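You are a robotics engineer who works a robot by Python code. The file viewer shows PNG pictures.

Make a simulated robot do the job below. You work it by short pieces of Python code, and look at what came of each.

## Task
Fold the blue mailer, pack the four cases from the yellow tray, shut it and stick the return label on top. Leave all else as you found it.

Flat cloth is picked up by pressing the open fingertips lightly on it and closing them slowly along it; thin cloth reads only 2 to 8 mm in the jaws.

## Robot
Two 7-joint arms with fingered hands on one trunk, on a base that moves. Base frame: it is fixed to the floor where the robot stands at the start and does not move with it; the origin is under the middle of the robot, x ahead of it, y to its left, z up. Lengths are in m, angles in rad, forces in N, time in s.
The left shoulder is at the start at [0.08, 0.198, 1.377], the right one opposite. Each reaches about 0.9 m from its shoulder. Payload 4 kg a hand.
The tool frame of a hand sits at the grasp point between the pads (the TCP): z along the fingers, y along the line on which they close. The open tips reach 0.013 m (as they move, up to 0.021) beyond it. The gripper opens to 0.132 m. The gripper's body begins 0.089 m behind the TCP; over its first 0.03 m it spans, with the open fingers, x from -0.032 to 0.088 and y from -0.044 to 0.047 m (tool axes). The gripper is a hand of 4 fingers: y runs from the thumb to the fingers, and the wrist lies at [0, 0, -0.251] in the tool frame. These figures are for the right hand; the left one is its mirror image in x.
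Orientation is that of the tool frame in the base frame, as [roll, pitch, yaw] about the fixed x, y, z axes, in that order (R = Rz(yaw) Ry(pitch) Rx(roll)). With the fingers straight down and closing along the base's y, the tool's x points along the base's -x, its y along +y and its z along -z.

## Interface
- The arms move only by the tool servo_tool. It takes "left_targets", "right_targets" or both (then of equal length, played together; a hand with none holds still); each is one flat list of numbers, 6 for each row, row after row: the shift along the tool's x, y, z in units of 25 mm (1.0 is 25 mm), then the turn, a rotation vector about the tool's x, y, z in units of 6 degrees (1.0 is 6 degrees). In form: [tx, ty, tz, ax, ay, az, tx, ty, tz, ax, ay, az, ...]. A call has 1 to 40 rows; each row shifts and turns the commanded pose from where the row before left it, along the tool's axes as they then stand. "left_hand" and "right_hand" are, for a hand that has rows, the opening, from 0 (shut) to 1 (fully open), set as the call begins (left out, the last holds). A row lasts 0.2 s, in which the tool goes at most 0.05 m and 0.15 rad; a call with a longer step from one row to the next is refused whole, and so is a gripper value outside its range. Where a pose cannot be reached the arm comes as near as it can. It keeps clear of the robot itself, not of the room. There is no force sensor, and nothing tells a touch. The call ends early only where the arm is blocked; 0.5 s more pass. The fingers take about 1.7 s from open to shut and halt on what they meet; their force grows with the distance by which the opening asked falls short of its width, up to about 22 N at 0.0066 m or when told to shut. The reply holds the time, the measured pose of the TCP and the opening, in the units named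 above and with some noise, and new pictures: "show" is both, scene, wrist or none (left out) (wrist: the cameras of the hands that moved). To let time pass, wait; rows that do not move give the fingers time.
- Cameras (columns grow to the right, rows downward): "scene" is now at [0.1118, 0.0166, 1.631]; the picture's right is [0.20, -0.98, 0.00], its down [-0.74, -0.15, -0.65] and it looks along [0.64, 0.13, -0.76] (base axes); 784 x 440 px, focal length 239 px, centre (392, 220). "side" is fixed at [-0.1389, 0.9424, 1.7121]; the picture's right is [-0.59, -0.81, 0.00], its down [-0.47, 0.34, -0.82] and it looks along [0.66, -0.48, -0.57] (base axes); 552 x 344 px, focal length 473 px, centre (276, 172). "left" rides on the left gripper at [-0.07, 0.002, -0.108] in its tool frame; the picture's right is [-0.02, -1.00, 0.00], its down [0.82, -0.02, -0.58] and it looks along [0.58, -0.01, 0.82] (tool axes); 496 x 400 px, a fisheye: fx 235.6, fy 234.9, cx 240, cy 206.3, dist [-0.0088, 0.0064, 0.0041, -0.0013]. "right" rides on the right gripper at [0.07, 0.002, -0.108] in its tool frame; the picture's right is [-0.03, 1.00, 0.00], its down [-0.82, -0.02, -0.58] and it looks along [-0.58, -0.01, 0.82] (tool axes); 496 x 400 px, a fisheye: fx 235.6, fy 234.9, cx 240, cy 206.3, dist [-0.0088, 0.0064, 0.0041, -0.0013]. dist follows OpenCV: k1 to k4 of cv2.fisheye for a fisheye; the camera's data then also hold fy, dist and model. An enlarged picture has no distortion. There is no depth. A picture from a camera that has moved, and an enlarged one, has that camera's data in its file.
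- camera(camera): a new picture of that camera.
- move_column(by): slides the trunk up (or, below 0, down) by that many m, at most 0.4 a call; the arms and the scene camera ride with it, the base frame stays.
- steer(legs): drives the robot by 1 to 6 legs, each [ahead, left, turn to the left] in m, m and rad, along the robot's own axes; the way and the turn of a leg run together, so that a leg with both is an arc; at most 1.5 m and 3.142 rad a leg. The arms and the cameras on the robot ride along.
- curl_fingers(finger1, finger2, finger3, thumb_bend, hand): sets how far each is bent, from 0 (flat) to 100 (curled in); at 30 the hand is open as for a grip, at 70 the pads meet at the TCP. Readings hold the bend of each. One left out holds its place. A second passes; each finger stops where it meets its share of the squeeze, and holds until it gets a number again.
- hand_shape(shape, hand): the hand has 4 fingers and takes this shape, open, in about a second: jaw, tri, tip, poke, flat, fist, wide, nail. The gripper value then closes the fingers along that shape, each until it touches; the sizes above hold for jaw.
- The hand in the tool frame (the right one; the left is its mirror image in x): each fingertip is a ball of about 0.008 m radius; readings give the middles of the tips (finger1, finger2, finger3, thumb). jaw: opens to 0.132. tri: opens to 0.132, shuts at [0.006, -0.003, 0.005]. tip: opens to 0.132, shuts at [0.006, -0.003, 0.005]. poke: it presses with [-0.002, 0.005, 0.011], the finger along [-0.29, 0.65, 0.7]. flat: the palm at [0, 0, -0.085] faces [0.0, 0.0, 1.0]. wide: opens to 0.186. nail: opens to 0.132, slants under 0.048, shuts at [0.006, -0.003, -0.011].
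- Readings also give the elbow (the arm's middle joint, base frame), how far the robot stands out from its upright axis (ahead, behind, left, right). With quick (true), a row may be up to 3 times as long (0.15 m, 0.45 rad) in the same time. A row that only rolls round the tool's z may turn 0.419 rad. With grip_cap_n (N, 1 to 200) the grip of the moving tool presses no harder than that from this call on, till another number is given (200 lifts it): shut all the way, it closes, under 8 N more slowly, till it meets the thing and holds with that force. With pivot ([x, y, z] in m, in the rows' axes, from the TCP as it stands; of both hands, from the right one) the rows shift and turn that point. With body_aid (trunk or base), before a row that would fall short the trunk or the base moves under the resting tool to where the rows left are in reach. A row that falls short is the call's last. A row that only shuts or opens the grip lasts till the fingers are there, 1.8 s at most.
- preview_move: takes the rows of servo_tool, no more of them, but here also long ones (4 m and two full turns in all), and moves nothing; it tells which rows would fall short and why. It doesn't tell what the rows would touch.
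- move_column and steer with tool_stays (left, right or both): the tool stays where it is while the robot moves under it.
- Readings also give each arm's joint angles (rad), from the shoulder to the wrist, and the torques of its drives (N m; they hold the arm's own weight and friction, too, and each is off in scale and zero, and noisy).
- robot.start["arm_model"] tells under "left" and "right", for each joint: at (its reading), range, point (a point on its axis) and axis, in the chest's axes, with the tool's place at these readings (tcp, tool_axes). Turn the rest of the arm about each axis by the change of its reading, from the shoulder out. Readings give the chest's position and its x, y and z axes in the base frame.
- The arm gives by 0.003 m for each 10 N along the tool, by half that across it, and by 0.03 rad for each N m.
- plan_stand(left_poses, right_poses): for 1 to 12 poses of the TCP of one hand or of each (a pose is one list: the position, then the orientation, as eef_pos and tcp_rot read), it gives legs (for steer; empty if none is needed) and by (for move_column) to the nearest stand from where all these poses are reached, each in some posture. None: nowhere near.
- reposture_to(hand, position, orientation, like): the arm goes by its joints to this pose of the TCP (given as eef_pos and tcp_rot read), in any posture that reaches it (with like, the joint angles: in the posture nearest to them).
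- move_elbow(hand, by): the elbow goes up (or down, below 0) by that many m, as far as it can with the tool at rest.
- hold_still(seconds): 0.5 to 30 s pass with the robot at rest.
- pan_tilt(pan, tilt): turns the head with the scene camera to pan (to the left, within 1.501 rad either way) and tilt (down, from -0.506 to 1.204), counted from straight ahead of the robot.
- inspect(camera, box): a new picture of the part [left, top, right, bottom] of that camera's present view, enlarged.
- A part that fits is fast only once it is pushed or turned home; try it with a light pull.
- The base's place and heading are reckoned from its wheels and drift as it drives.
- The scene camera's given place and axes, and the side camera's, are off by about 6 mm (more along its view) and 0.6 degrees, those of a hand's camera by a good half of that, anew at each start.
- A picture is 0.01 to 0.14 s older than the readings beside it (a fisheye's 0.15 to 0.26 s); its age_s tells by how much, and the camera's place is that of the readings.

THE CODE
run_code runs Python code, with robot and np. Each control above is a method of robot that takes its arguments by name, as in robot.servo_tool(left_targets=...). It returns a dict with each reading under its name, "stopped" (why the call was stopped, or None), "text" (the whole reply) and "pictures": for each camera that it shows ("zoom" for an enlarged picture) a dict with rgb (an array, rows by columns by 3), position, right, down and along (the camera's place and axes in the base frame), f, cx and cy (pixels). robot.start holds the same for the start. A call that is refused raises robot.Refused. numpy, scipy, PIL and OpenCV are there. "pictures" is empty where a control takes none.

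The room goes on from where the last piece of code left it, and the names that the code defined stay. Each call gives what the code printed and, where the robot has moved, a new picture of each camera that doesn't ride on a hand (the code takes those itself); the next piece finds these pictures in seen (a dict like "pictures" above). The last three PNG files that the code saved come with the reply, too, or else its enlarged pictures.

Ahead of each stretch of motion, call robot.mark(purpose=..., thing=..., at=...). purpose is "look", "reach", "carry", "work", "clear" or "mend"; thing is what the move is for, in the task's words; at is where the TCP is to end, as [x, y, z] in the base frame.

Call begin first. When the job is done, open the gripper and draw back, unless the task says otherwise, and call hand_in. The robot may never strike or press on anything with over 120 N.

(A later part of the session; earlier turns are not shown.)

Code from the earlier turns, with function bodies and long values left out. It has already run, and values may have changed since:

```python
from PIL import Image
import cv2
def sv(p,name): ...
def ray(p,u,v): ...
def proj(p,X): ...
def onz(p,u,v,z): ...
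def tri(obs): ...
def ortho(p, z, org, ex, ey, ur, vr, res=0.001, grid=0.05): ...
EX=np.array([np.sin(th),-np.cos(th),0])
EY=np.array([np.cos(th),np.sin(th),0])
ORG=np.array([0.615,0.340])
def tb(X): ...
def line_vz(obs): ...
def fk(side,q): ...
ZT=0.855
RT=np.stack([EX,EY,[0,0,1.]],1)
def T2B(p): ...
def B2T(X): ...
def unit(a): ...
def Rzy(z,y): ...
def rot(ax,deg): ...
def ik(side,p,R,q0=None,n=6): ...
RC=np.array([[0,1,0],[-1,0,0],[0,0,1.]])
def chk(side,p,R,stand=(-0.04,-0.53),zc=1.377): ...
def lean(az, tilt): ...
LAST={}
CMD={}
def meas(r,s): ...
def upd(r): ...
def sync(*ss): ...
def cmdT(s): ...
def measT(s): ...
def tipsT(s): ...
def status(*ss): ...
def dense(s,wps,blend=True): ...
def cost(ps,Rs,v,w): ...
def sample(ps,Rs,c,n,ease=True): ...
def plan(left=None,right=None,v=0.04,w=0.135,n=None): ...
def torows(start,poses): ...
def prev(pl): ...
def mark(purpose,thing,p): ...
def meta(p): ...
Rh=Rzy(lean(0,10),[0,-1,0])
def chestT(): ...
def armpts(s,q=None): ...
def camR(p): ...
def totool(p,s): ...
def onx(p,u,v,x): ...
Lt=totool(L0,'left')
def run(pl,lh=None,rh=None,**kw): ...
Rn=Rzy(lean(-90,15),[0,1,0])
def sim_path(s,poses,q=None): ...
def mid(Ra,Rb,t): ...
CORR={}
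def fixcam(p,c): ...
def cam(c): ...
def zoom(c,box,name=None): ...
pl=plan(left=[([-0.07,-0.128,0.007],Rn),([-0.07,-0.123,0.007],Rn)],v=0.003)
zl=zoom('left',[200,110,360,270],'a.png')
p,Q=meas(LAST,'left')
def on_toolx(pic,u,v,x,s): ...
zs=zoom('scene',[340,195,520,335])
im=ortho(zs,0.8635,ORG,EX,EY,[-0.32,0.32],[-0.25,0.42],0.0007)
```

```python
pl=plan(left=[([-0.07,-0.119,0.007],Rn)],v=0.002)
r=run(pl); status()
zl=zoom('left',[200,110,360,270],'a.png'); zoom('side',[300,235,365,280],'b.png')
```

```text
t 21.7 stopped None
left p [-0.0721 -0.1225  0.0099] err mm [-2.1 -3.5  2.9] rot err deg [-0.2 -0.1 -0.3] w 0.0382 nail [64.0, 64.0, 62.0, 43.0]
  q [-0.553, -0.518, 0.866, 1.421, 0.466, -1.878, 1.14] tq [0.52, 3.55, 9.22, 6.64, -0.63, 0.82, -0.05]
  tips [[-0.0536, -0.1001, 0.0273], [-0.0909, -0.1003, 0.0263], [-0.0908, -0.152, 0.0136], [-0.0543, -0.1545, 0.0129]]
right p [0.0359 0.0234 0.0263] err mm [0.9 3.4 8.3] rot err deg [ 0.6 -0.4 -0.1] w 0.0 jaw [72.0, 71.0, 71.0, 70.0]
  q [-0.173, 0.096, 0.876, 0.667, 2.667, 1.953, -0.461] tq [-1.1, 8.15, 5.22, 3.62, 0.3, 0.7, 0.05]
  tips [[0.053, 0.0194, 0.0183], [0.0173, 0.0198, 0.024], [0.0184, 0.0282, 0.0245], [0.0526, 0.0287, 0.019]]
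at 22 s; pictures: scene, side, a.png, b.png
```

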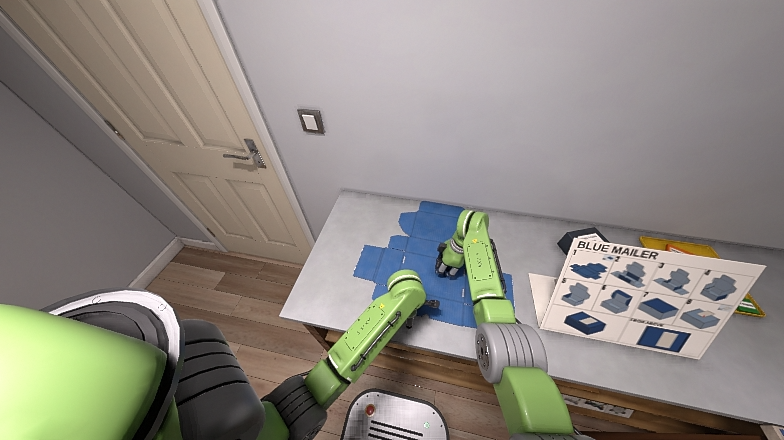

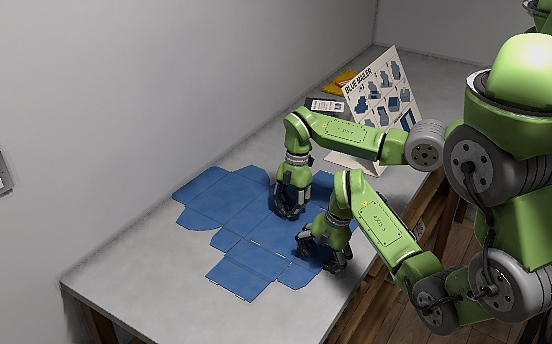

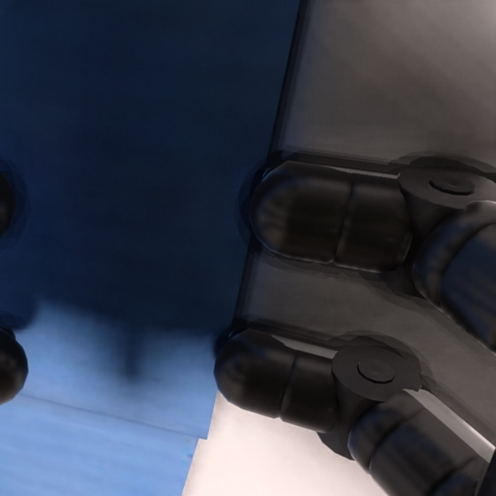

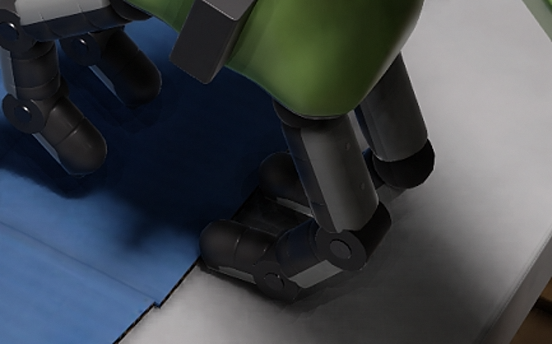

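```python
pl=plan(left=[([-0.07,-0.1175,0.011],Rn),([-0.07,-0.115,0.019],Rn)],v=0.002)
r=run(pl); status()
zl=zoom('left',[200,110,360,270],'a.png'); zoom('side',[280,225,365,285],'b.png')
```

```text
t 23.8 stopped None
left p [-0.0713 -0.1183  0.0194] err mm [-1.3 -3.3  0.4] rot err deg [-0.2  0.2 -0.5] w 0.0437 nail [64.0, 64.0, 60.0, 41.0]
  q [-0.546, -0.517, 0.885, 1.422, 0.48, -1.908, 1.145] tq [0.51, 4.8, 12.38, 9.41, -1.32, 0.89, 0.08]
  tips [[-0.0527, -0.096, 0.0368], [-0.09, -0.096, 0.0359], [-0.09, -0.1498, 0.0198], [-0.053, -0.152, 0.0208]]
right p [0.0359 0.0236 0.0263] err mm [0.9 3.6 8.3] rot err deg [ 0.6 -0.4 -0.1] w 0.0 jaw [72.0, 71.0, 71.0, 70.0]
  q [-0.173, 0.096, 0.878, 0.667, 2.667, 1.953, -0.461] tq [-0.99, 7.7, 5.14, 3.64, 0.19, 0.77, 0.05]
  tips [[0.053, 0.0196, 0.0183], [0.0174, 0.02, 0.024], [0.0185, 0.0284, 0.0245], [0.0527, 0.0289, 0.019]]
at 24 s; pictures: scene, side, a.png, b.png
```

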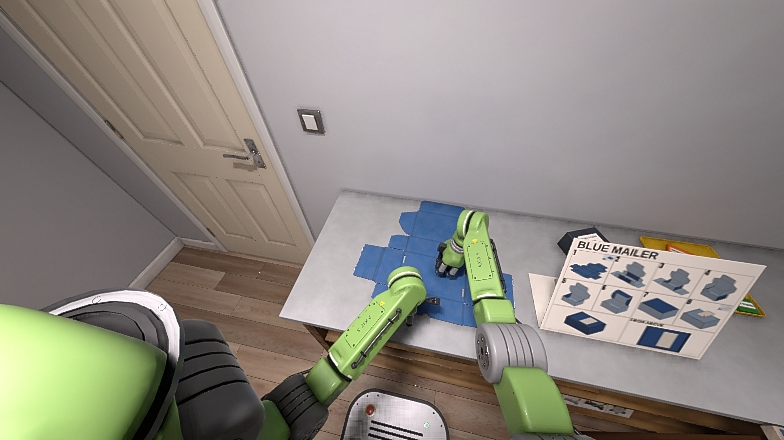

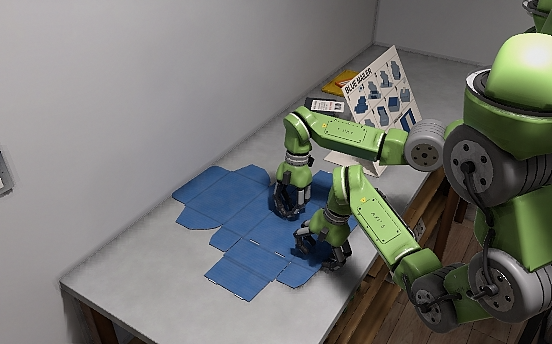

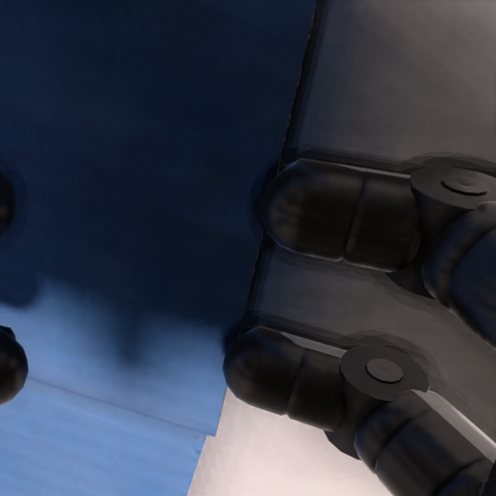

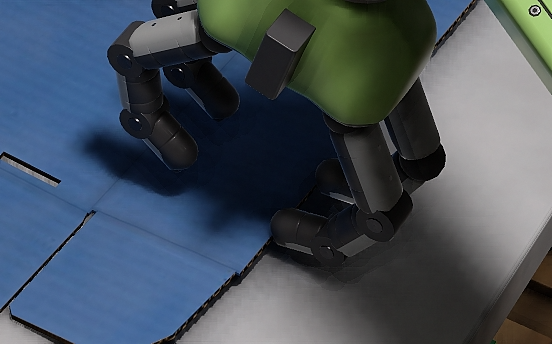

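```python
ZS=0.0080  # top face of the flat card, table frame
BOX=dict(u=0.004,v=-0.001,yaw=-3.5)
ANG=dict(front=6,back=0,lid=0,tuck=0,feL=0,feR=0,beL=0,beR=0,wL=0,wR=0,sL=0,sR=0,s1L=0,s1R=0,s2L=0,s2R=0)
HW,HD,HF,HB,LL,LT,HS,SP,HI=0.1145,0.075,0.0755,0.076,0.146,0.070,0.077,0.0068,0.073
def boxT(B=None):
    B=B or BOX; M=np.eye(4); M[:3,:3]=rot([0,0,1],B['yaw']); M[:3,3]=[B['u'],B['v'],ZS]; return M
def hinge(p,ax,deg):
    M=np.eye(4); M[:3,:3]=rot(ax,deg); M[:3,3]=np.array(p,float)-M[:3,:3]@np.array(p,float); return M
def frames(A=None,B=None):
    A={**ANG,**(A or {})}; F={'base':boxT(B)}
    F['front']=F['base']@hinge([0,-HD,0],[-1,0,0],A['front'])
    F['back']=F['base']@hinge([0,HD,0],[1,0,0],A['back'])
    F['lid']=F['back']@hinge([0,HD+HB,0],[1,0,0],A['lid'])
    F['tuck']=F['lid']@hinge([0,HD+HB+LL,0],[1,0,0],A['tuck'])
    for s,g in(('L',-1),('R',1)):
        ax=[0,-g,0]
        F['fe'+s]=F['front']@hinge([g*0.113,0,0],ax,A['fe'+s]); F['be'+s]=F['back']@hinge([g*0.113,0,0],ax,A['be'+s])
        F['w'+s]=F['lid']@hinge([g*0.1055,0,0],ax,A['w'+s])
        F['s'+s]=F['base']@hinge([g*HW,0,0],ax,A['s'+s]); F['s1'+s]=F['s'+s]@hinge([g*(HW+HS),0,0],ax,A['s1'+s]); F['s2'+s]=F['s1'+s]@hinge([g*(HW+HS+SP),0,0],ax,A['s2'+s])
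    return F
y1=HD+HB;y2=y1+LL
POLY={'base':[(-HW,-HD),(HW,-HD),(HW,HD),(-HW,HD)],'front':[(-.113,-HD),(-.113,-HD-HF),(-.011,-HD-HF),(0,-HD-HF+.011),(.011,-HD-HF),(.113,-HD-HF),(.113,-HD)],
 'back':[(-.113,HD),(-.113,y1),(.113,y1),(.113,HD)],'lid':[(-.1055,y1),(-.1055,y2),(.1055,y2),(.1055,y1)],
 'tuck':[(-.101,y2),(-.101,y2+.052),(-.095,y2+.065),(-.082,y2+LT),(.082,y2+LT),(.095,y2+.065),(.101,y2+.052),(.101,y2)]}
for s,g in(('L',-1),('R',1)):
    ear=[(.113,HD+.003),(.180,HD+.003),(.183,HD+.006),(.183,HD+.057),(.158,HD+.070),(.113,HD+.073)]
    POLY['fe'+s]=[(g*a,-b) for a,b in ear]; POLY['be'+s]=[(g*a,b) for a,b in ear]
    POLY['w'+s]=[(g*a,y1+b) for a,b in[(.1055,.002),(.125,.009),(.143,.023),(.171,.064),(.171,.117),(.1055,.139)]]
    POLY['s'+s]=[(g*HW,-.0765),(g*(HW+HS),-.0765),(g*(HW+HS),.0765),(g*HW,.0765)]
    a=HW+HS+SP
    POLY['s2'+s]=[(g*x,y) for x,y in[(a,-.0725),(a+HI,-.0695),(a+HI,-.053),(a+HI+.004,-.052),(a+HI+.004,-.027),(a+HI,-.026),(a+HI,.026),(a+HI+.004,.027),(a+HI+.004,.052),(a+HI,.053),(a+HI,.0695),(a,.0725)]]
def ppt(panel,x,y,n=0,A=None,B=None): return (frames(A,B)[panel]@np.array([x,y,n,1.]))[:3]
def T2Bs(P): return np.array([ORG[0],ORG[1],ZT])+np.asarray(P)@RT.T
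def overlay(p,name,A=None,B=None,k=2,tips=True,only=None):
    im=cv2.resize(p['rgb'],None,fx=k,fy=k,interpolation=cv2.INTER_CUBIC); F=frames(A,B)
    for nm,pg in POLY.items():
        if only and nm not in only: continue
        P=np.array([(F[nm]@[x,y,0,1])[:3] for x,y in pg])
        for a,b in zip(P,np.roll(P,-1,0)):
            S=T2Bs(a+np.linspace(0,1,8)[:,None]*(b-a))
            if ((S-p['position'])@p['along']).min()<0.01: continue
            cv2.polylines(im,[np.round(proj(p,S)*k*8).astype(np.int32)],False,(255,230,0),1,cv2.LINE_AA,3)
    if tips:
        for s in('left','right'):
            for t in T2Bs(tipsT(s)):
                d=(t-p['position'])@p['along']
                if d>0.02:
                    c=proj(p,t)*k; cv2.circle(im,(int(c[0]),int(c[1])),max(1,int(k*p['f']*0.008/d)),(255,60,60),1,cv2.LINE_AA)
    Image.fromarray(im).save(name)
zs=zoom('scene',[340,195,520,335]); overlay(zs,'a.png')
zl=zoom('left',[60,40,420,330]); overlay(zl,'b.png')
zd=zoom('side',[160,150,380,320]); overlay(zd,'c.png')
```

```text
at 24 s; pictures: a.png, b.png, c.png
```

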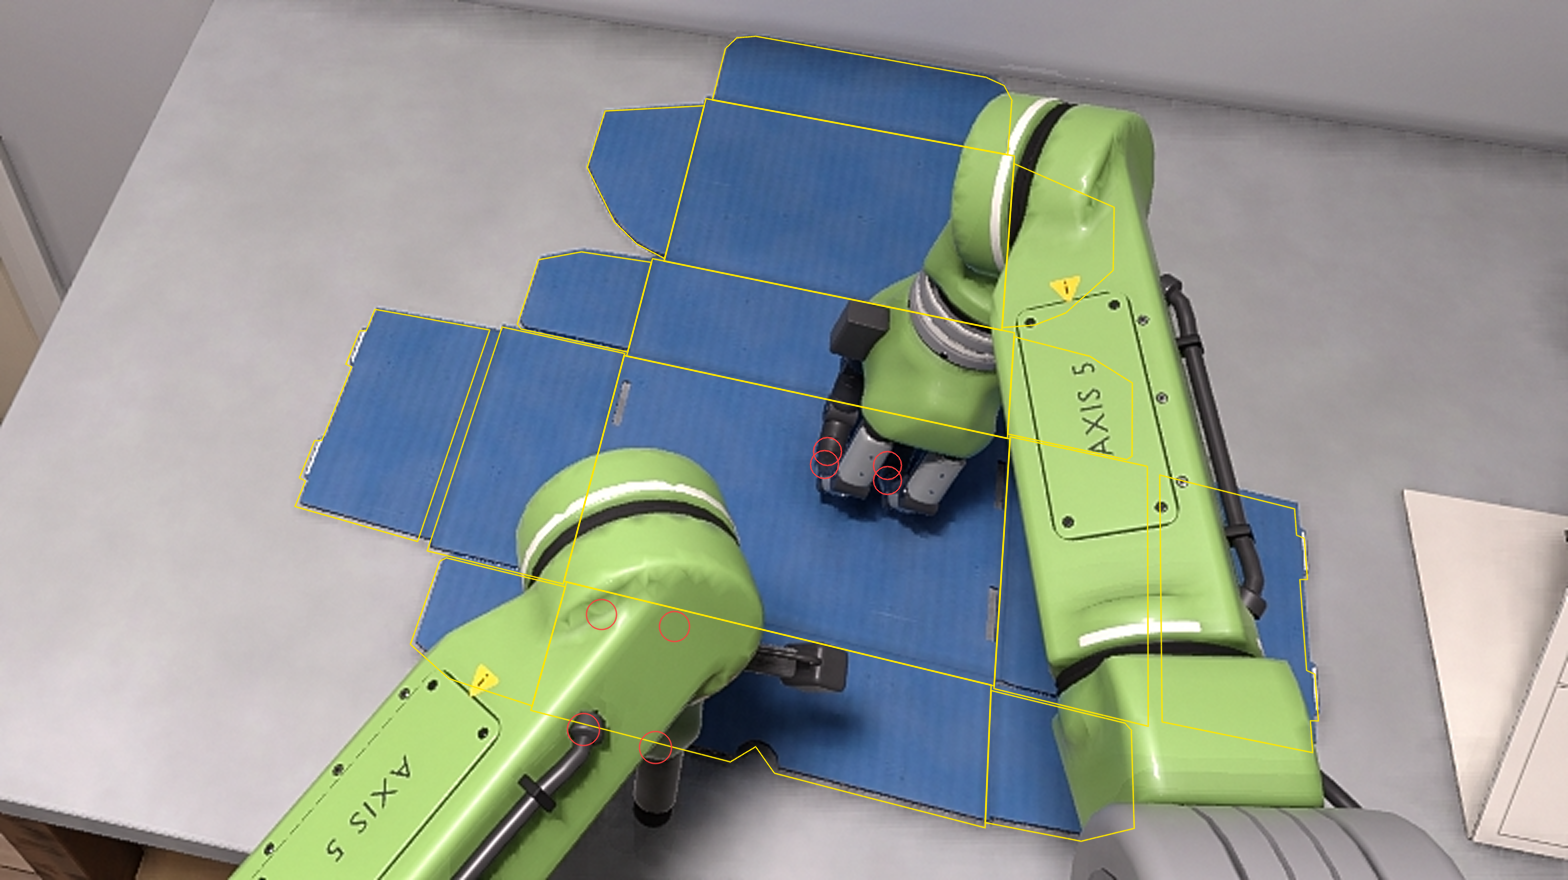

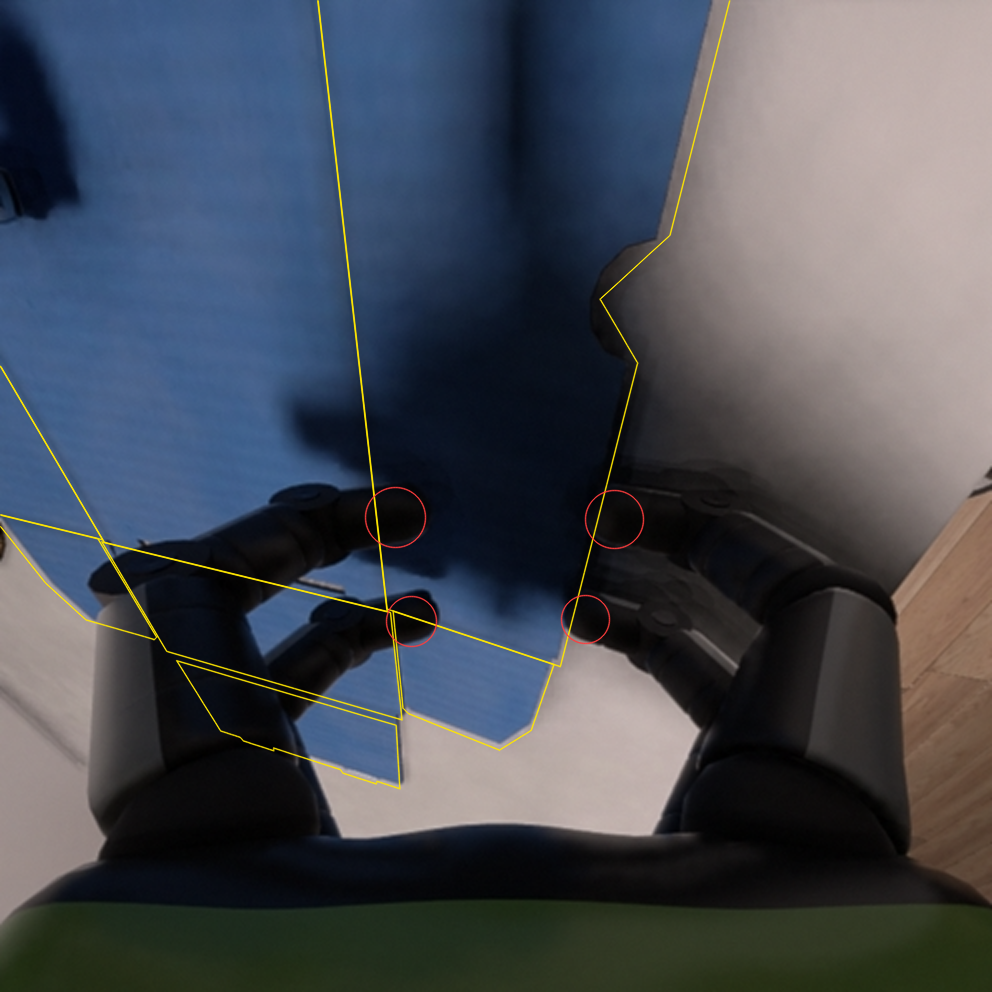

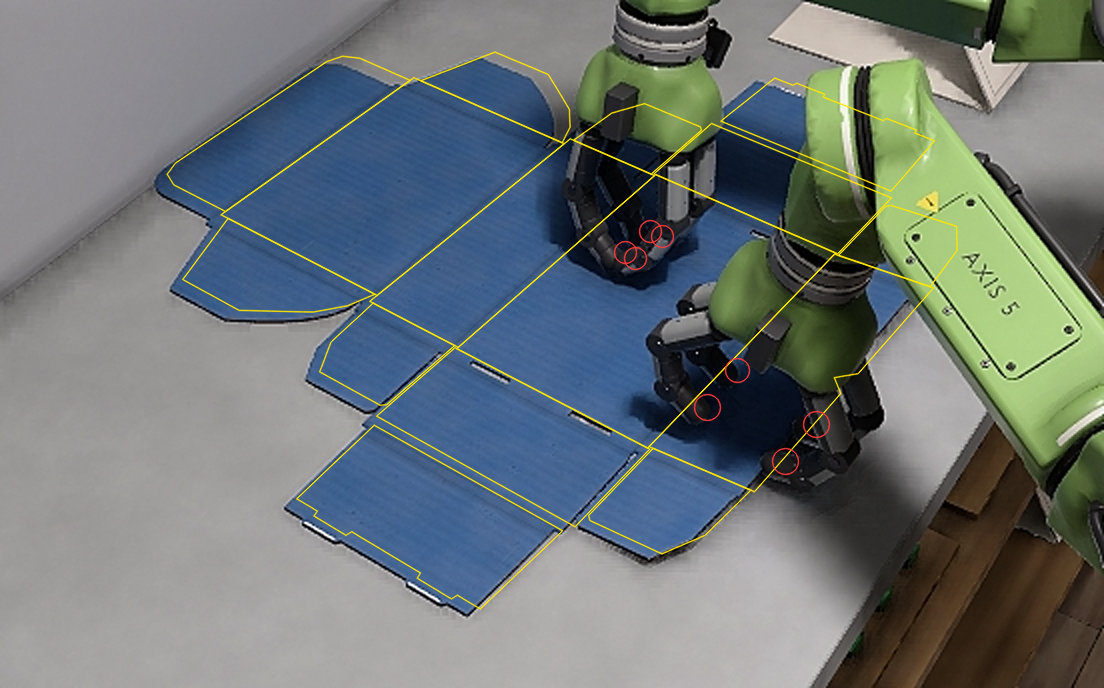

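```python
BOX.update(u=0.004,v=0.0015,yaw=-3.5)
def bx(p): return (boxT()@np.r_[p,1])[:3]
def bxi(p): return (np.linalg.inv(boxT())@np.r_[p,1])[:3]
def Rb(): return boxT()[:3,:3]
p0,Q0=cmdT('left')
ct=np.array([0,-0.0285,-0.0115])+Q0.T@np.array([0,0.006,-0.0055])
C=bxi(p0+Q0@ct); rr=np.hypot(C[1]+HD,C[2]); a0=np.degrees(np.arctan2(C[2],-(C[1]+HD))); print(C,rr,a0)
wps=[]
for a in np.linspace(a0,62,9)[1:]:
    f=(a-a0)/(62-a0); Q=rot([0,0,1],-3.5*min(1,2*f))@Rzy(lean(-90,15+17*f),[0,1,0])
    P=bx([C[0],-HD-rr*np.cos(np.radians(a)),rr*np.sin(np.radians(a))]); wps.append((P-Q@ct,Q))
pl=plan(left=wps,v=0.007,w=0.06); print(sim_path('left',pl['left']).round(2)[::3]); print(prev(pl)[:80])
mark('work','front wall of the blue mailer',wps[-1][0])
r=run(pl); status()
ANG['front']=62
zl=zoom('left',[60,40,420,330]); overlay(zl,'a.png'); zd=zoom('side',[240,170,380,300],'b.png')
```

```text
[-0.0653 -0.1453  0.0092] 0.07086380506617108 7.485501748034674
[[ 0.   -0.55 -0.51  0.89  1.42  0.47 -1.89  1.14]
 [ 0.   -0.57 -0.56  0.9   1.49  0.41 -1.85  1.1 ]
 [ 0.   -0.58 -0.59  0.91  1.54  0.35 -1.79  1.06]
 [ 0.   -0.59 -0.6   0.91  1.57  0.27 -1.72  1.03]]
every row is in reach
left fingertips at the last pose, as now bent (base frame)
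t 26.6 stopped None
left p [-0.0661 -0.0811  0.0812] err mm [ 0.2 -1.4  1.8] rot err deg [ 0.2  0.3 -0.2] w 0.0419 nail [60.0, 60.0, 60.0, 43.0]
  q [-0.597, -0.585, 0.866, 1.62, 0.232, -1.698, 1.028] tq [0.49, 2.01, 8.52, 7.18, -0.37, 0.22, -0.18]
  tips [[-0.0467, -0.0631, 0.1065], [-0.0828, -0.0599, 0.1065], [-0.0864, -0.1113, 0.0749], [-0.0503, -0.1133, 0.0747]]
right p [0.0359 0.0237 0.0263] err mm [0.9 3.7 8.3] rot err deg [ 0.5 -0.4 -0.2] w 0.0 jaw [72.0, 71.0, 71.0, 70.0]
  q [-0.173, 0.094, 0.88, 0.667, 2.665, 1.957, -0.461] tq [-0.78, 7.9, 5.13, 3.67, 0.02, 0.4, 0.02]
  tips [[0.053, 0.0197, 0.0183], [0.0173, 0.0202, 0.024], [0.0185, 0.0286, 0.0245], [0.0526, 0.029, 0.019]]
at 27 s; pictures: scene, side, a.png, b.png
```

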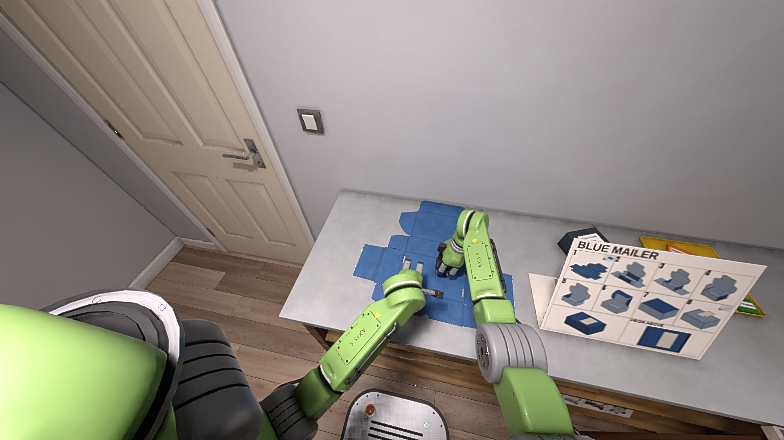

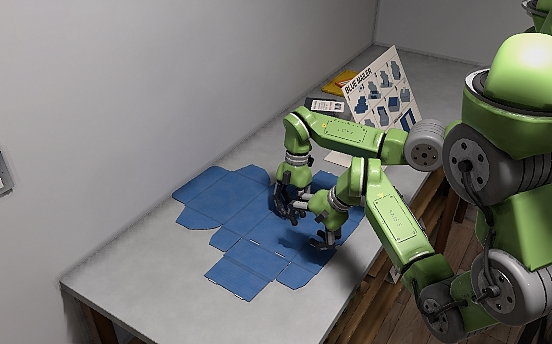

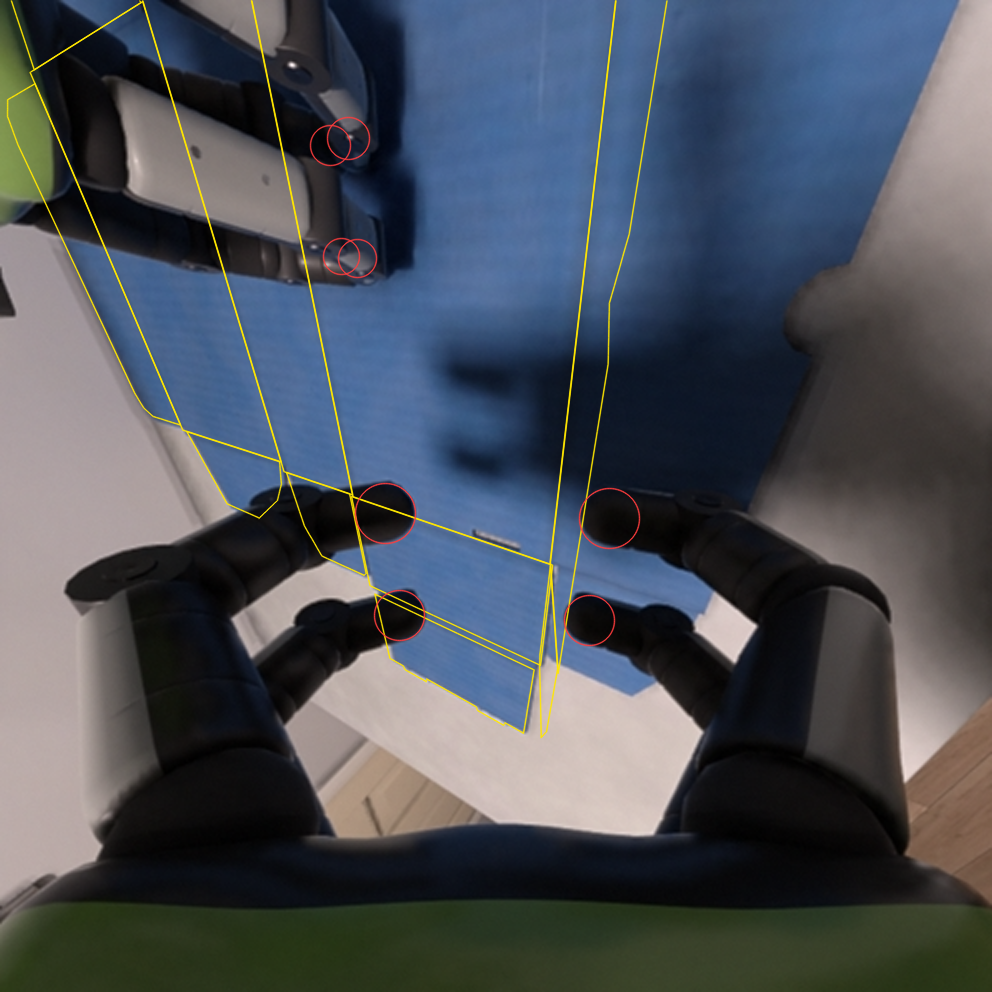

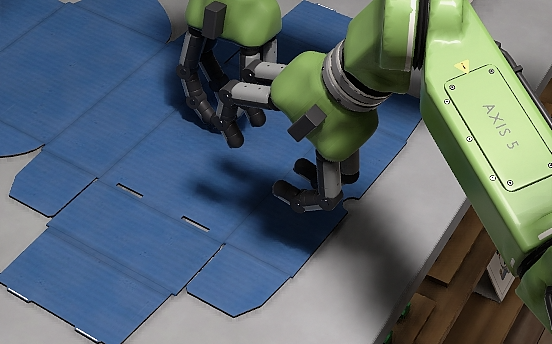

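```python
ANG['front']=0
zd=zoom('side',[160,150,380,320]); zs=zoom('scene',[270,180,530,350])
im=ortho(zs,ZT+0.0052,ORG,EX,EY,[-0.52,0.32],[-0.28,0.42],0.0007); Image.fromarray(im).save('a.png')
overlay(zd,'b.png')
def chk2(side,p,R,ahead,q0=None,zc=1.377):
    pc=RC@(np.array(p)-np.array([0,-ahead,zc-ZT])); e,q=ik(side,pc,RC@R,q0 if q0 is not None else LAST[side+'_joint angles'],n=1)
    return round(float(e),4),np.round(q,2)
for ah in(0.45,0.49,0.53):
    print(ah,'front',chk2('left',[-0.065,-0.14,0.0],Rzy(lean(-90,28),[0,1,0]),ah))
    print(ah,'wing',chk2('left',[-0.13,0.25,0.02],Rzy(lean(225,55),[1,1,0]),ah))
    print(ah,'hold',chk2('right',[0.03,0.02,0.02],Rzy(lean(0,0),[0,-1,0]),ah))
```

```text
0.45 front (0.0, array([-0.86, -0.84,  0.58,  1.89,  0.09, -1.57,  1.36]))
0.45 wing (0.0, array([ 0.16,  0.4 ,  0.17,  0.85,  1.24, -1.15, -1.  ]))
0.45 hold (0.0, array([-0.41, -0.19,  1.04,  0.83,  2.44,  2.07, -0.3 ]))
0.49 front (0.0, array([-0.71, -0.76,  0.62,  1.81,  0.13, -1.54,  1.19]))
0.49 wing (0.0, array([ 0.15,  0.68,  0.  ,  0.61,  1.29, -1.05, -1.16]))
0.49 hold (0.0, array([-0.37, -0.01,  0.94,  0.71,  2.47,  2.02, -0.3 ]))
0.53 front (0.0, array([-0.6 , -0.71,  0.72,  1.67,  0.16, -1.51,  1.07]))
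0.53 wing (0.0146, array([ 0.13,  1.  , -0.21,  0.33,  1.36, -0.87, -1.4 ]))
0.53 hold (0.0, array([-0.34,  0.2 ,  0.81,  0.59,  2.5 ,  1.95, -0.29]))
at 27 s; pictures: a.png, b.png
```

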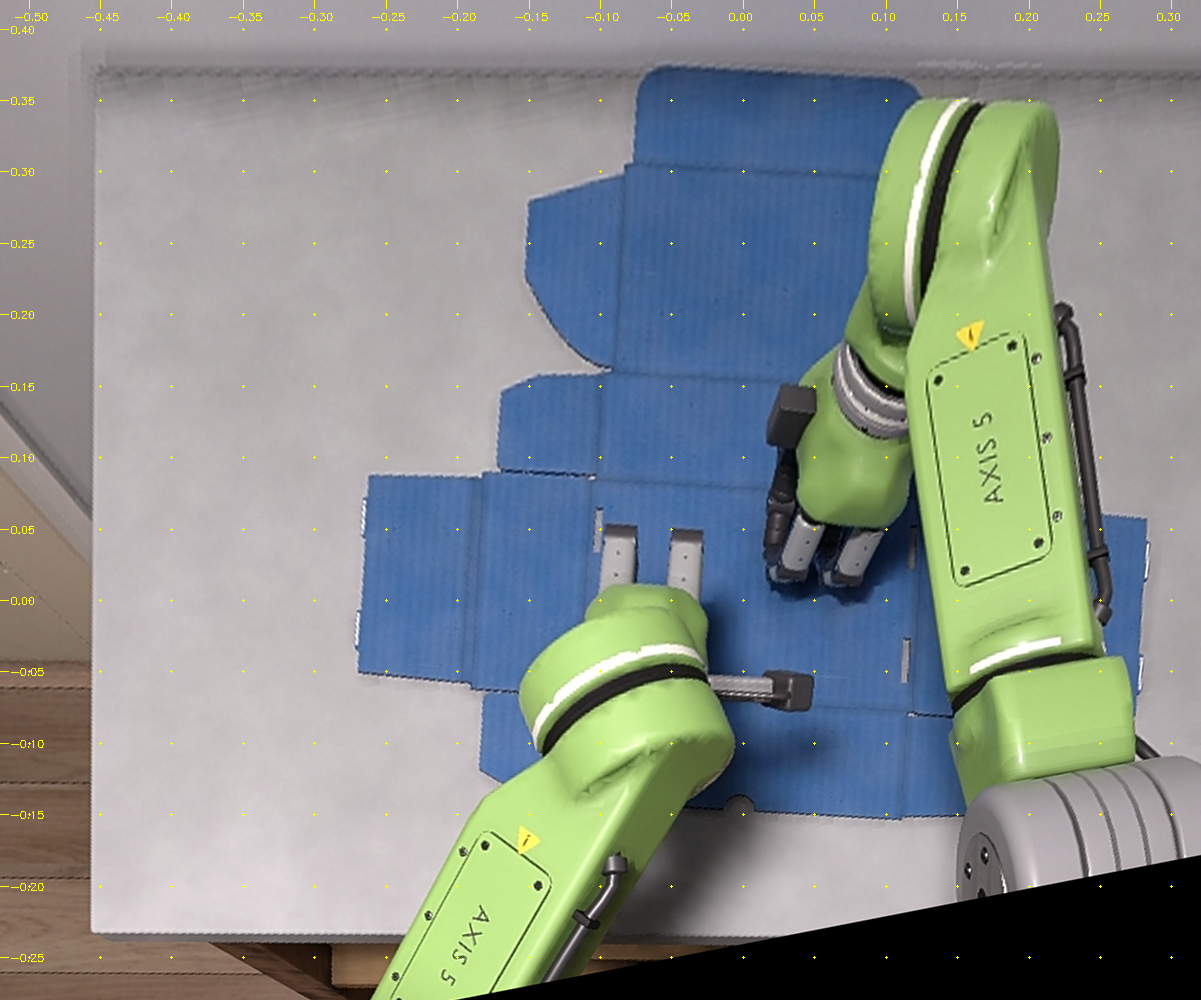

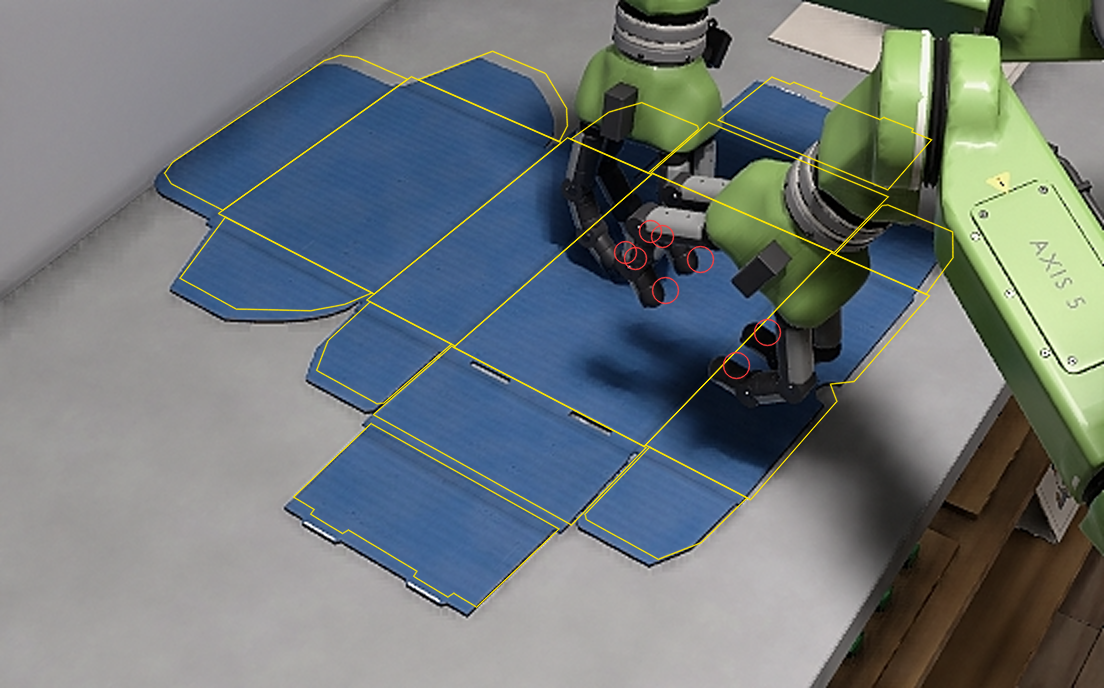

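```python
Rv=Rzy([0,0,-1],[0,-1,0]); Rn2=Rzy(lean(-90,28),[0,1,0])
mark('mend','base of the blue mailer',[0.035,0.026,0.02])
pl=plan(right=[([0.035,0.023,0.034],Rh),([0.035,0.026,0.033],rot([0,0,1],-3.5)@Rv)],left=[([-0.09,-0.15,0.07],Rn2)],v=0.02,w=0.06,n=6)
r=run(pl,rh=0.45); status(); print(LAST['right_fingertips'])
```

```text
t 28.9 stopped None
left p [-0.0895 -0.1507  0.0713] err mm [ 0.5 -0.7  1.3] rot err deg [ 0.2 -0.1 -0.2] w 0.0419 nail [60.0, 60.0, 60.0, 43.0]
  q [-0.674, -0.801, 0.899, 1.768, 0.25, -1.773, 1.196] tq [0.1, -0.11, 7.21, 7.01, -0.35, 0.09, -0.14]
  tips [[-0.0714, -0.1298, 0.0954], [-0.1076, -0.1288, 0.095], [-0.1079, -0.1824, 0.0671], [-0.0718, -0.1822, 0.0671]]
right p [0.035  0.0249 0.034 ] err mm [-0.  -1.1  1. ] rot err deg [-0.1 -0.3  0. ] w 0.0587 jaw [52.0, 52.0, 52.0, 52.0]
  q [-0.258, 0.147, 0.888, 0.613, 2.463, 2.025, -0.361] tq [-0.51, 14.88, 11.79, 8.17, -0.13, 0.02, -0.03]
  tips [[0.0502, -0.0128, 0.0294], [0.0149, -0.012, 0.0286], [0.0195, 0.0637, 0.0283], [0.0548, 0.0603, 0.0288]]
[[0.0175, 0.0367, 0.0048], [-0.0178, 0.0381, 0.0054], [-0.0178, -0.0378, 0.0055], [0.0176, -0.0365, 0.0052]]
at 29 s; pictures: scene, side
```

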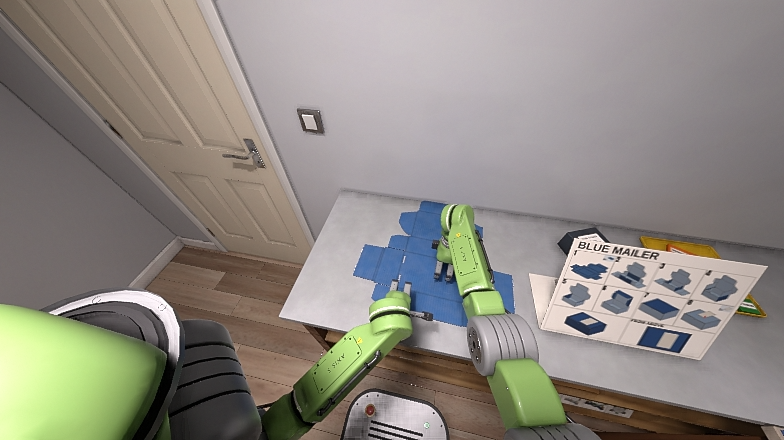

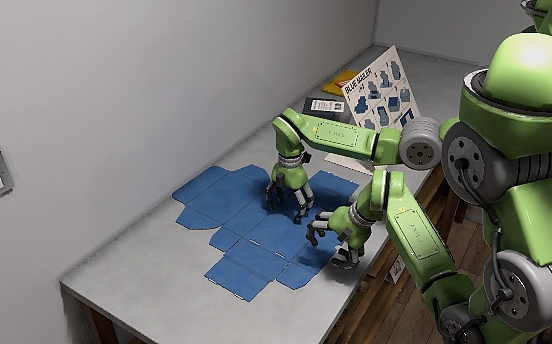

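```python
mark('carry','blue mailer',[-0.293,-0.155,0.018])
pl=plan(right=[([0.035,0.026,0.018],rot([0,0,1],-3.5)@Rv)],v=0.008)
pl2_start=CMD['right']
run(pl); status('right')
pl=plan(right=[([-0.010,-0.029,0.018],Rv)],v=0.018)
r=run(pl); status('right')
BOX.update(u=-0.0395,v=-0.0555,yaw=0)
zs=zoom('scene',[320,195,520,345]); overlay(zs,'a.png',tips=False)
```

```text
t 29.7 stopped None
right p [0.0366 0.0266 0.0234] err mm [1.6 0.6 5.4] rot err deg [-0.  -0.1  0. ] w 0.0585 jaw [52.0, 52.0, 52.0, 52.0]
  q [-0.255, 0.164, 0.845, 0.611, 2.487, 1.981, -0.34] tq [0.07, 12.62, 8.61, 5.97, -0.11, -0.13, 0.04]
  tips [[0.0519, -0.0111, 0.0187], [0.0166, -0.0103, 0.018], [0.0211, 0.0644, 0.0189], [0.0564, 0.062, 0.0182]]
t 31.1 stopped None
right p [-0.0095 -0.0276  0.0223] err mm [0.5 1.4 4.3] rot err deg [ 0.1 -0.3 -0. ] w 0.059 jaw [52.0, 52.0, 52.0, 52.0]
  q [-0.38, -0.045, 1.004, 0.7, 2.456, 2.035, -0.304] tq [-1.11, 9.33, 8.21, 5.87, 0.59, 0.44, -0.06]
  tips [[0.0081, -0.0643, 0.0175], [-0.0272, -0.0656, 0.0168], [-0.0275, 0.0098, 0.0179], [0.0082, 0.0089, 0.0172]]
at 31 s; pictures: scene, side, a.png
```

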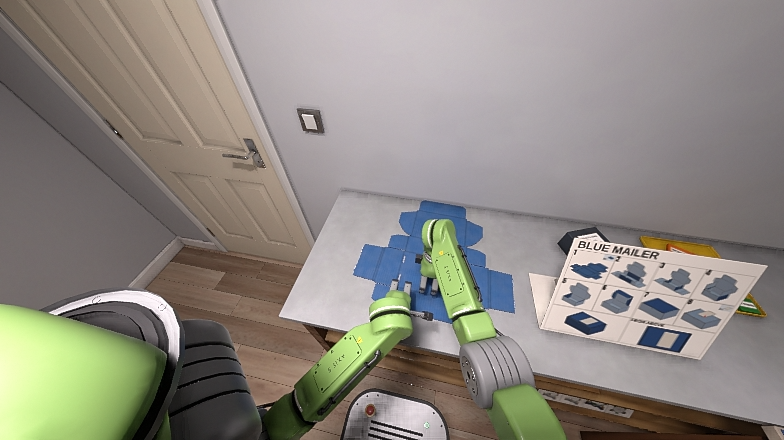

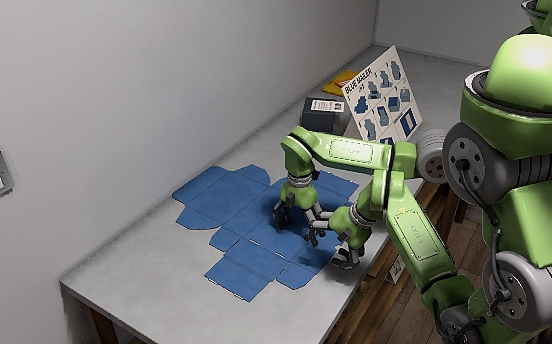

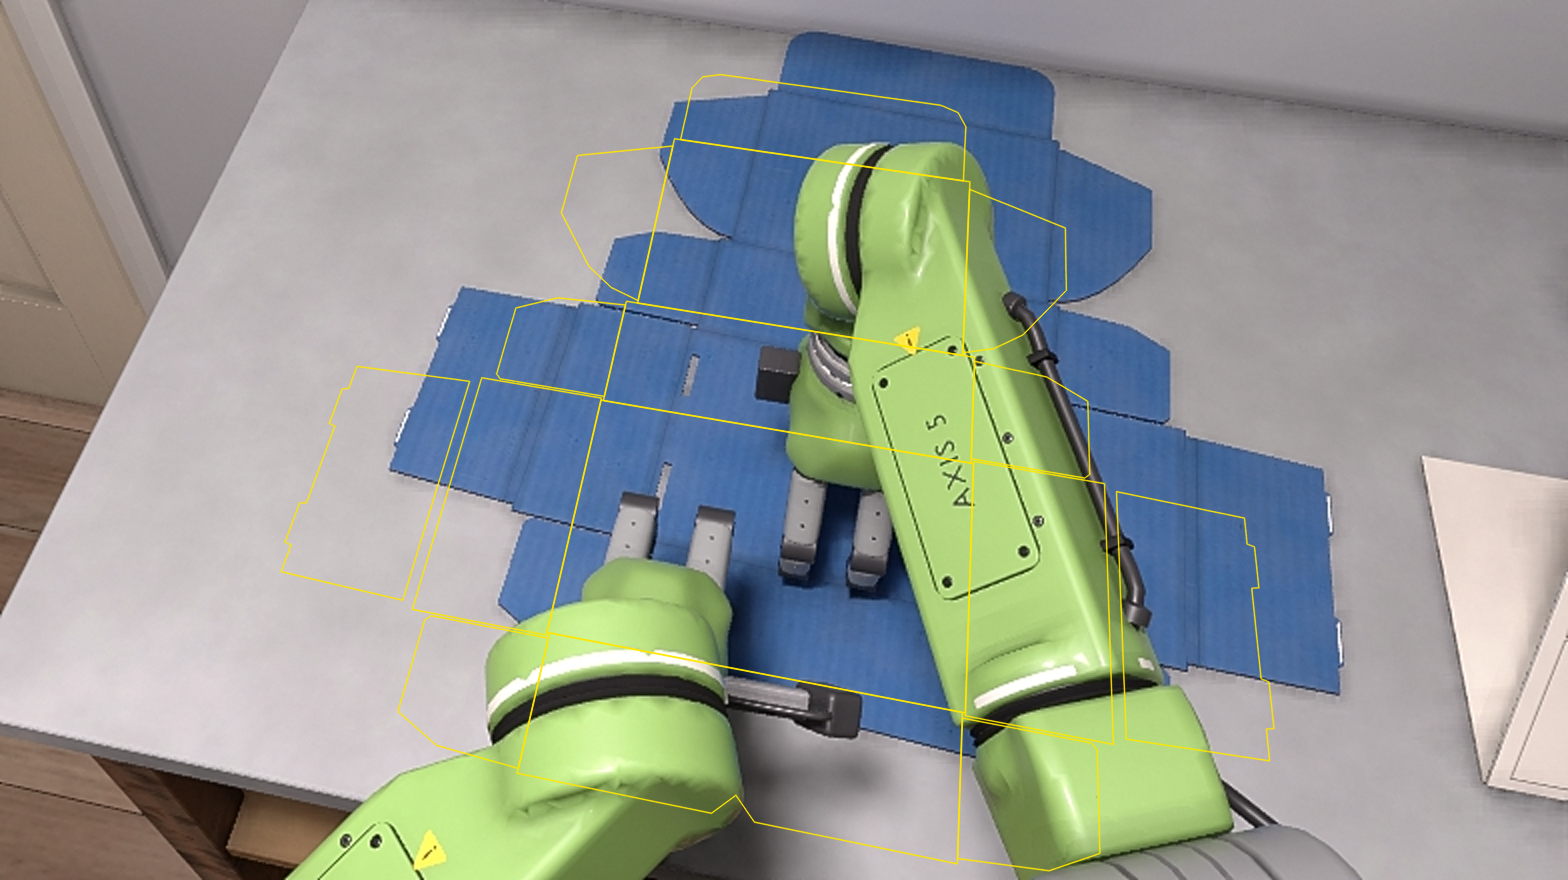

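```python
BOX.update(u=0.004,v=0.0015,yaw=-3.5)
Lc=fixcam(Lt,CORR['left'])
print('open jaw: DIP',onx(Lc,100,164.5,-0.0275),'PIP',onx(Lc,77,199,-0.0285),'tip',onx(Lc,110.75,158.8,-0.018))
zr=zoom('right',[120,110,380,290],'a.png')
zd=zoom('side',[255,175,347,232],'b.png')
```

```text
open jaw: DIP [-0.0275  0.0628 -0.0223] PIP [-0.0285  0.0557 -0.0514] tip [-0.018   0.0744  0.0058]
at 31 s; pictures: a.png, b.png
```

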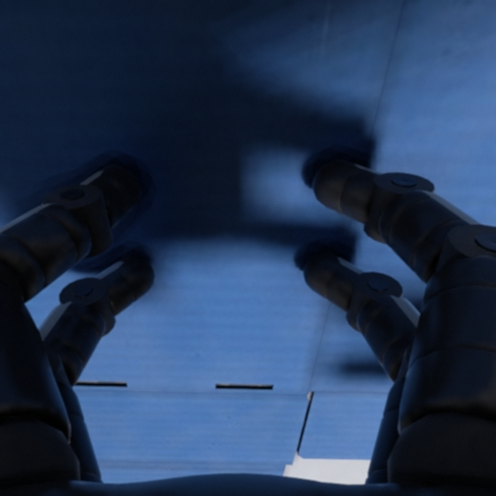

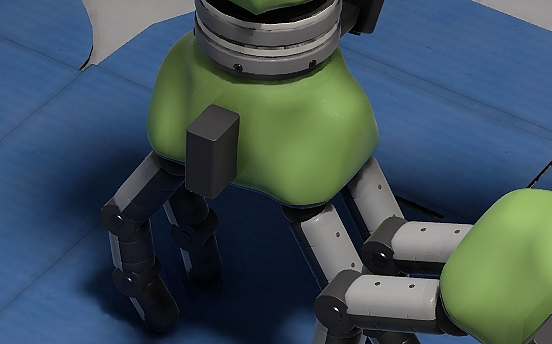

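```python
Rv35=rot([0,0,1],-3.5)@Rv
mark('mend','blue mailer',[0.035,0.042,0.018])
pl=plan(right=[([-0.005,-0.02,0.032],Rv),([0.035,0.042,0.032],Rv35),([0.035,0.042,0.018],Rv35)],v=0.016)
run(pl,rh=1.0); status('right')
mark('carry','blue mailer',[-0.293,-0.14,0.018])
pl=plan(right=[([-0.011,-0.013,0.018],Rv)],v=0.018)
r=run(pl); status('right')
BOX.update(u=-0.0395,v=-0.0555,yaw=0)
zs=zoom('scene',[320,195,520,345]); overlay(zs,'a.png',tips=False)
```

```text
t 33.2 stopped None
right p [0.0366 0.041  0.0201] err mm [ 1.6 -1.   2.1] rot err deg [-0.2 -0.2 -0.1] w 0.1317 jaw [30.0, 30.0, 30.0, 30.0]
  q [-0.248, 0.246, 0.798, 0.546, 2.51, 1.939, -0.326] tq [-0.45, 14.79, 10.08, 6.83, 0.06, 0.04, 0.01]
  tips [[0.0498, -0.0342, 0.0159], [0.0139, -0.0316, 0.0149], [0.0232, 0.1164, 0.0148], [0.0589, 0.1133, 0.0148]]
t 34.6 stopped None
right p [-0.0113 -0.0121  0.0217] err mm [-0.3  0.9  3.7] rot err deg [-0.1 -0.2 -0.3] w 0.1314 jaw [30.0, 30.0, 30.0, 30.0]
  q [-0.374, 0.037, 0.935, 0.674, 2.464, 2.019, -0.3] tq [-0.85, 13.0, 9.88, 6.77, 0.28, 0.14, 0.03]
  tips [[0.0062, -0.0864, 0.0174], [-0.0297, -0.0853, 0.0161], [-0.029, 0.0625, 0.0165], [0.0078, 0.0621, 0.0165]]
at 35 s; pictures: scene, side, a.png
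```

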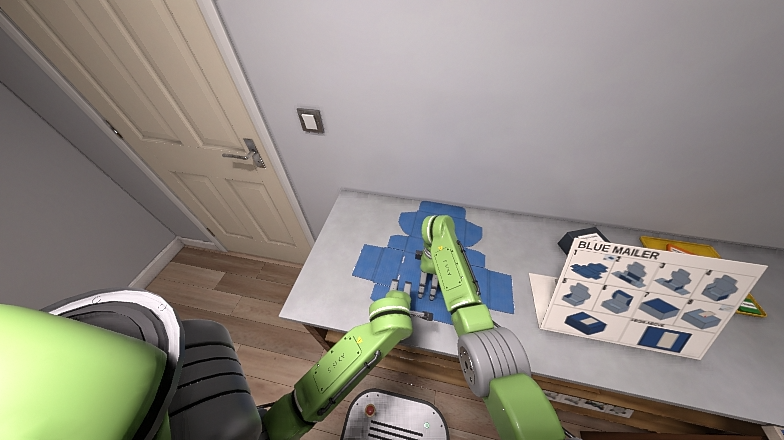

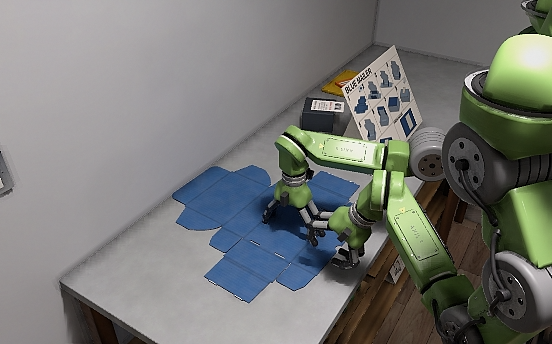

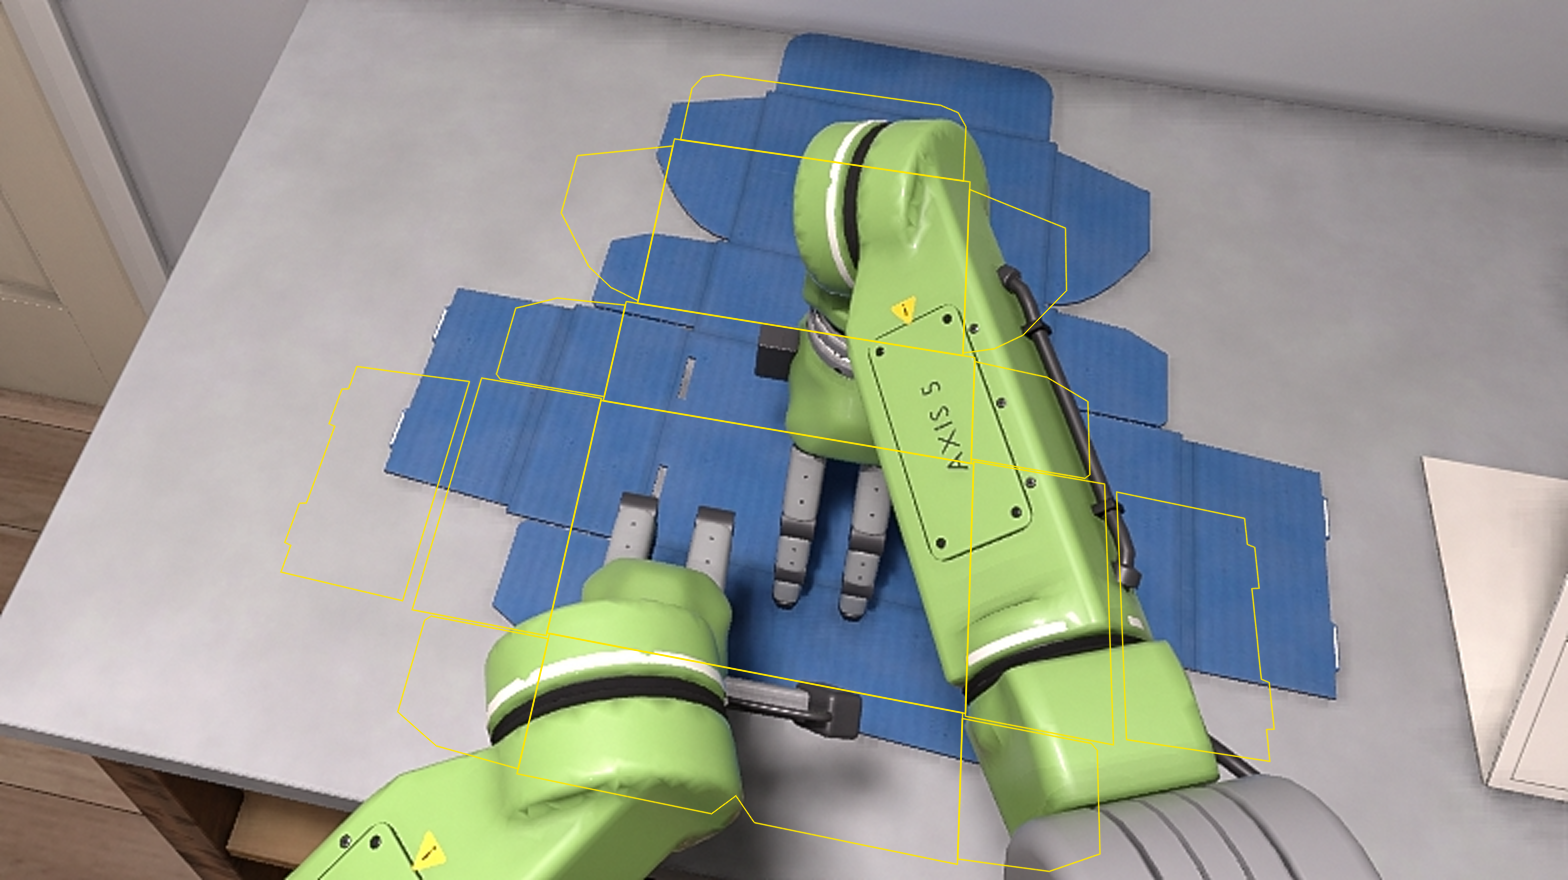

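```python
pl=plan(right=[([-0.011,-0.013,0.0135],Rv)],v=0.005); run(pl); status('right')
pl=plan(right=[([-0.05,-0.013,0.0135],rot([0,0,1],3)@Rv)],v=0.012)
r=run(pl); status('right')
BOX.update(u=-0.038,v=-0.001,yaw=0)
zs=zoom('scene',[320,195,520,345]); overlay(zs,'a.png',tips=False)
```

```text
t 35.1 stopped None
right p [-0.0111 -0.0113  0.0203] err mm [-0.1  1.7  6.8] rot err deg [ 0.2 -0.3 -0.4] w 0.1313 jaw [29.0, 30.0, 30.0, 30.0]
  q [-0.374, 0.038, 0.929, 0.675, 2.468, 2.011, -0.295] tq [-0.57, 10.12, 7.32, 5.17, 0.33, 0.04, -0.01]
  tips [[0.0069, -0.0869, 0.0146], [-0.0294, -0.0853, 0.0155], [-0.0287, 0.0633, 0.0155], [0.0081, 0.0629, 0.0155]]
t 36.6 stopped None
right p [-0.0495 -0.0123  0.0192] err mm [0.5 0.7 5.7] rot err deg [ 0.2 -0.  -0.3] w 0.1316 jaw [30.0, 29.0, 30.0, 30.0]
  q [-0.445, 0.122, 0.867, 0.635, 2.484, 1.986, -0.264] tq [-2.28, 10.84, 8.09, 5.8, 0.71, -0.11, 0.05]
  tips [[-0.0285, -0.0853, 0.0144], [-0.0634, -0.088, 0.0132], [-0.071, 0.0613, 0.0144], [-0.0352, 0.0629, 0.0155]]
at 37 s; pictures: scene, side, a.png
```

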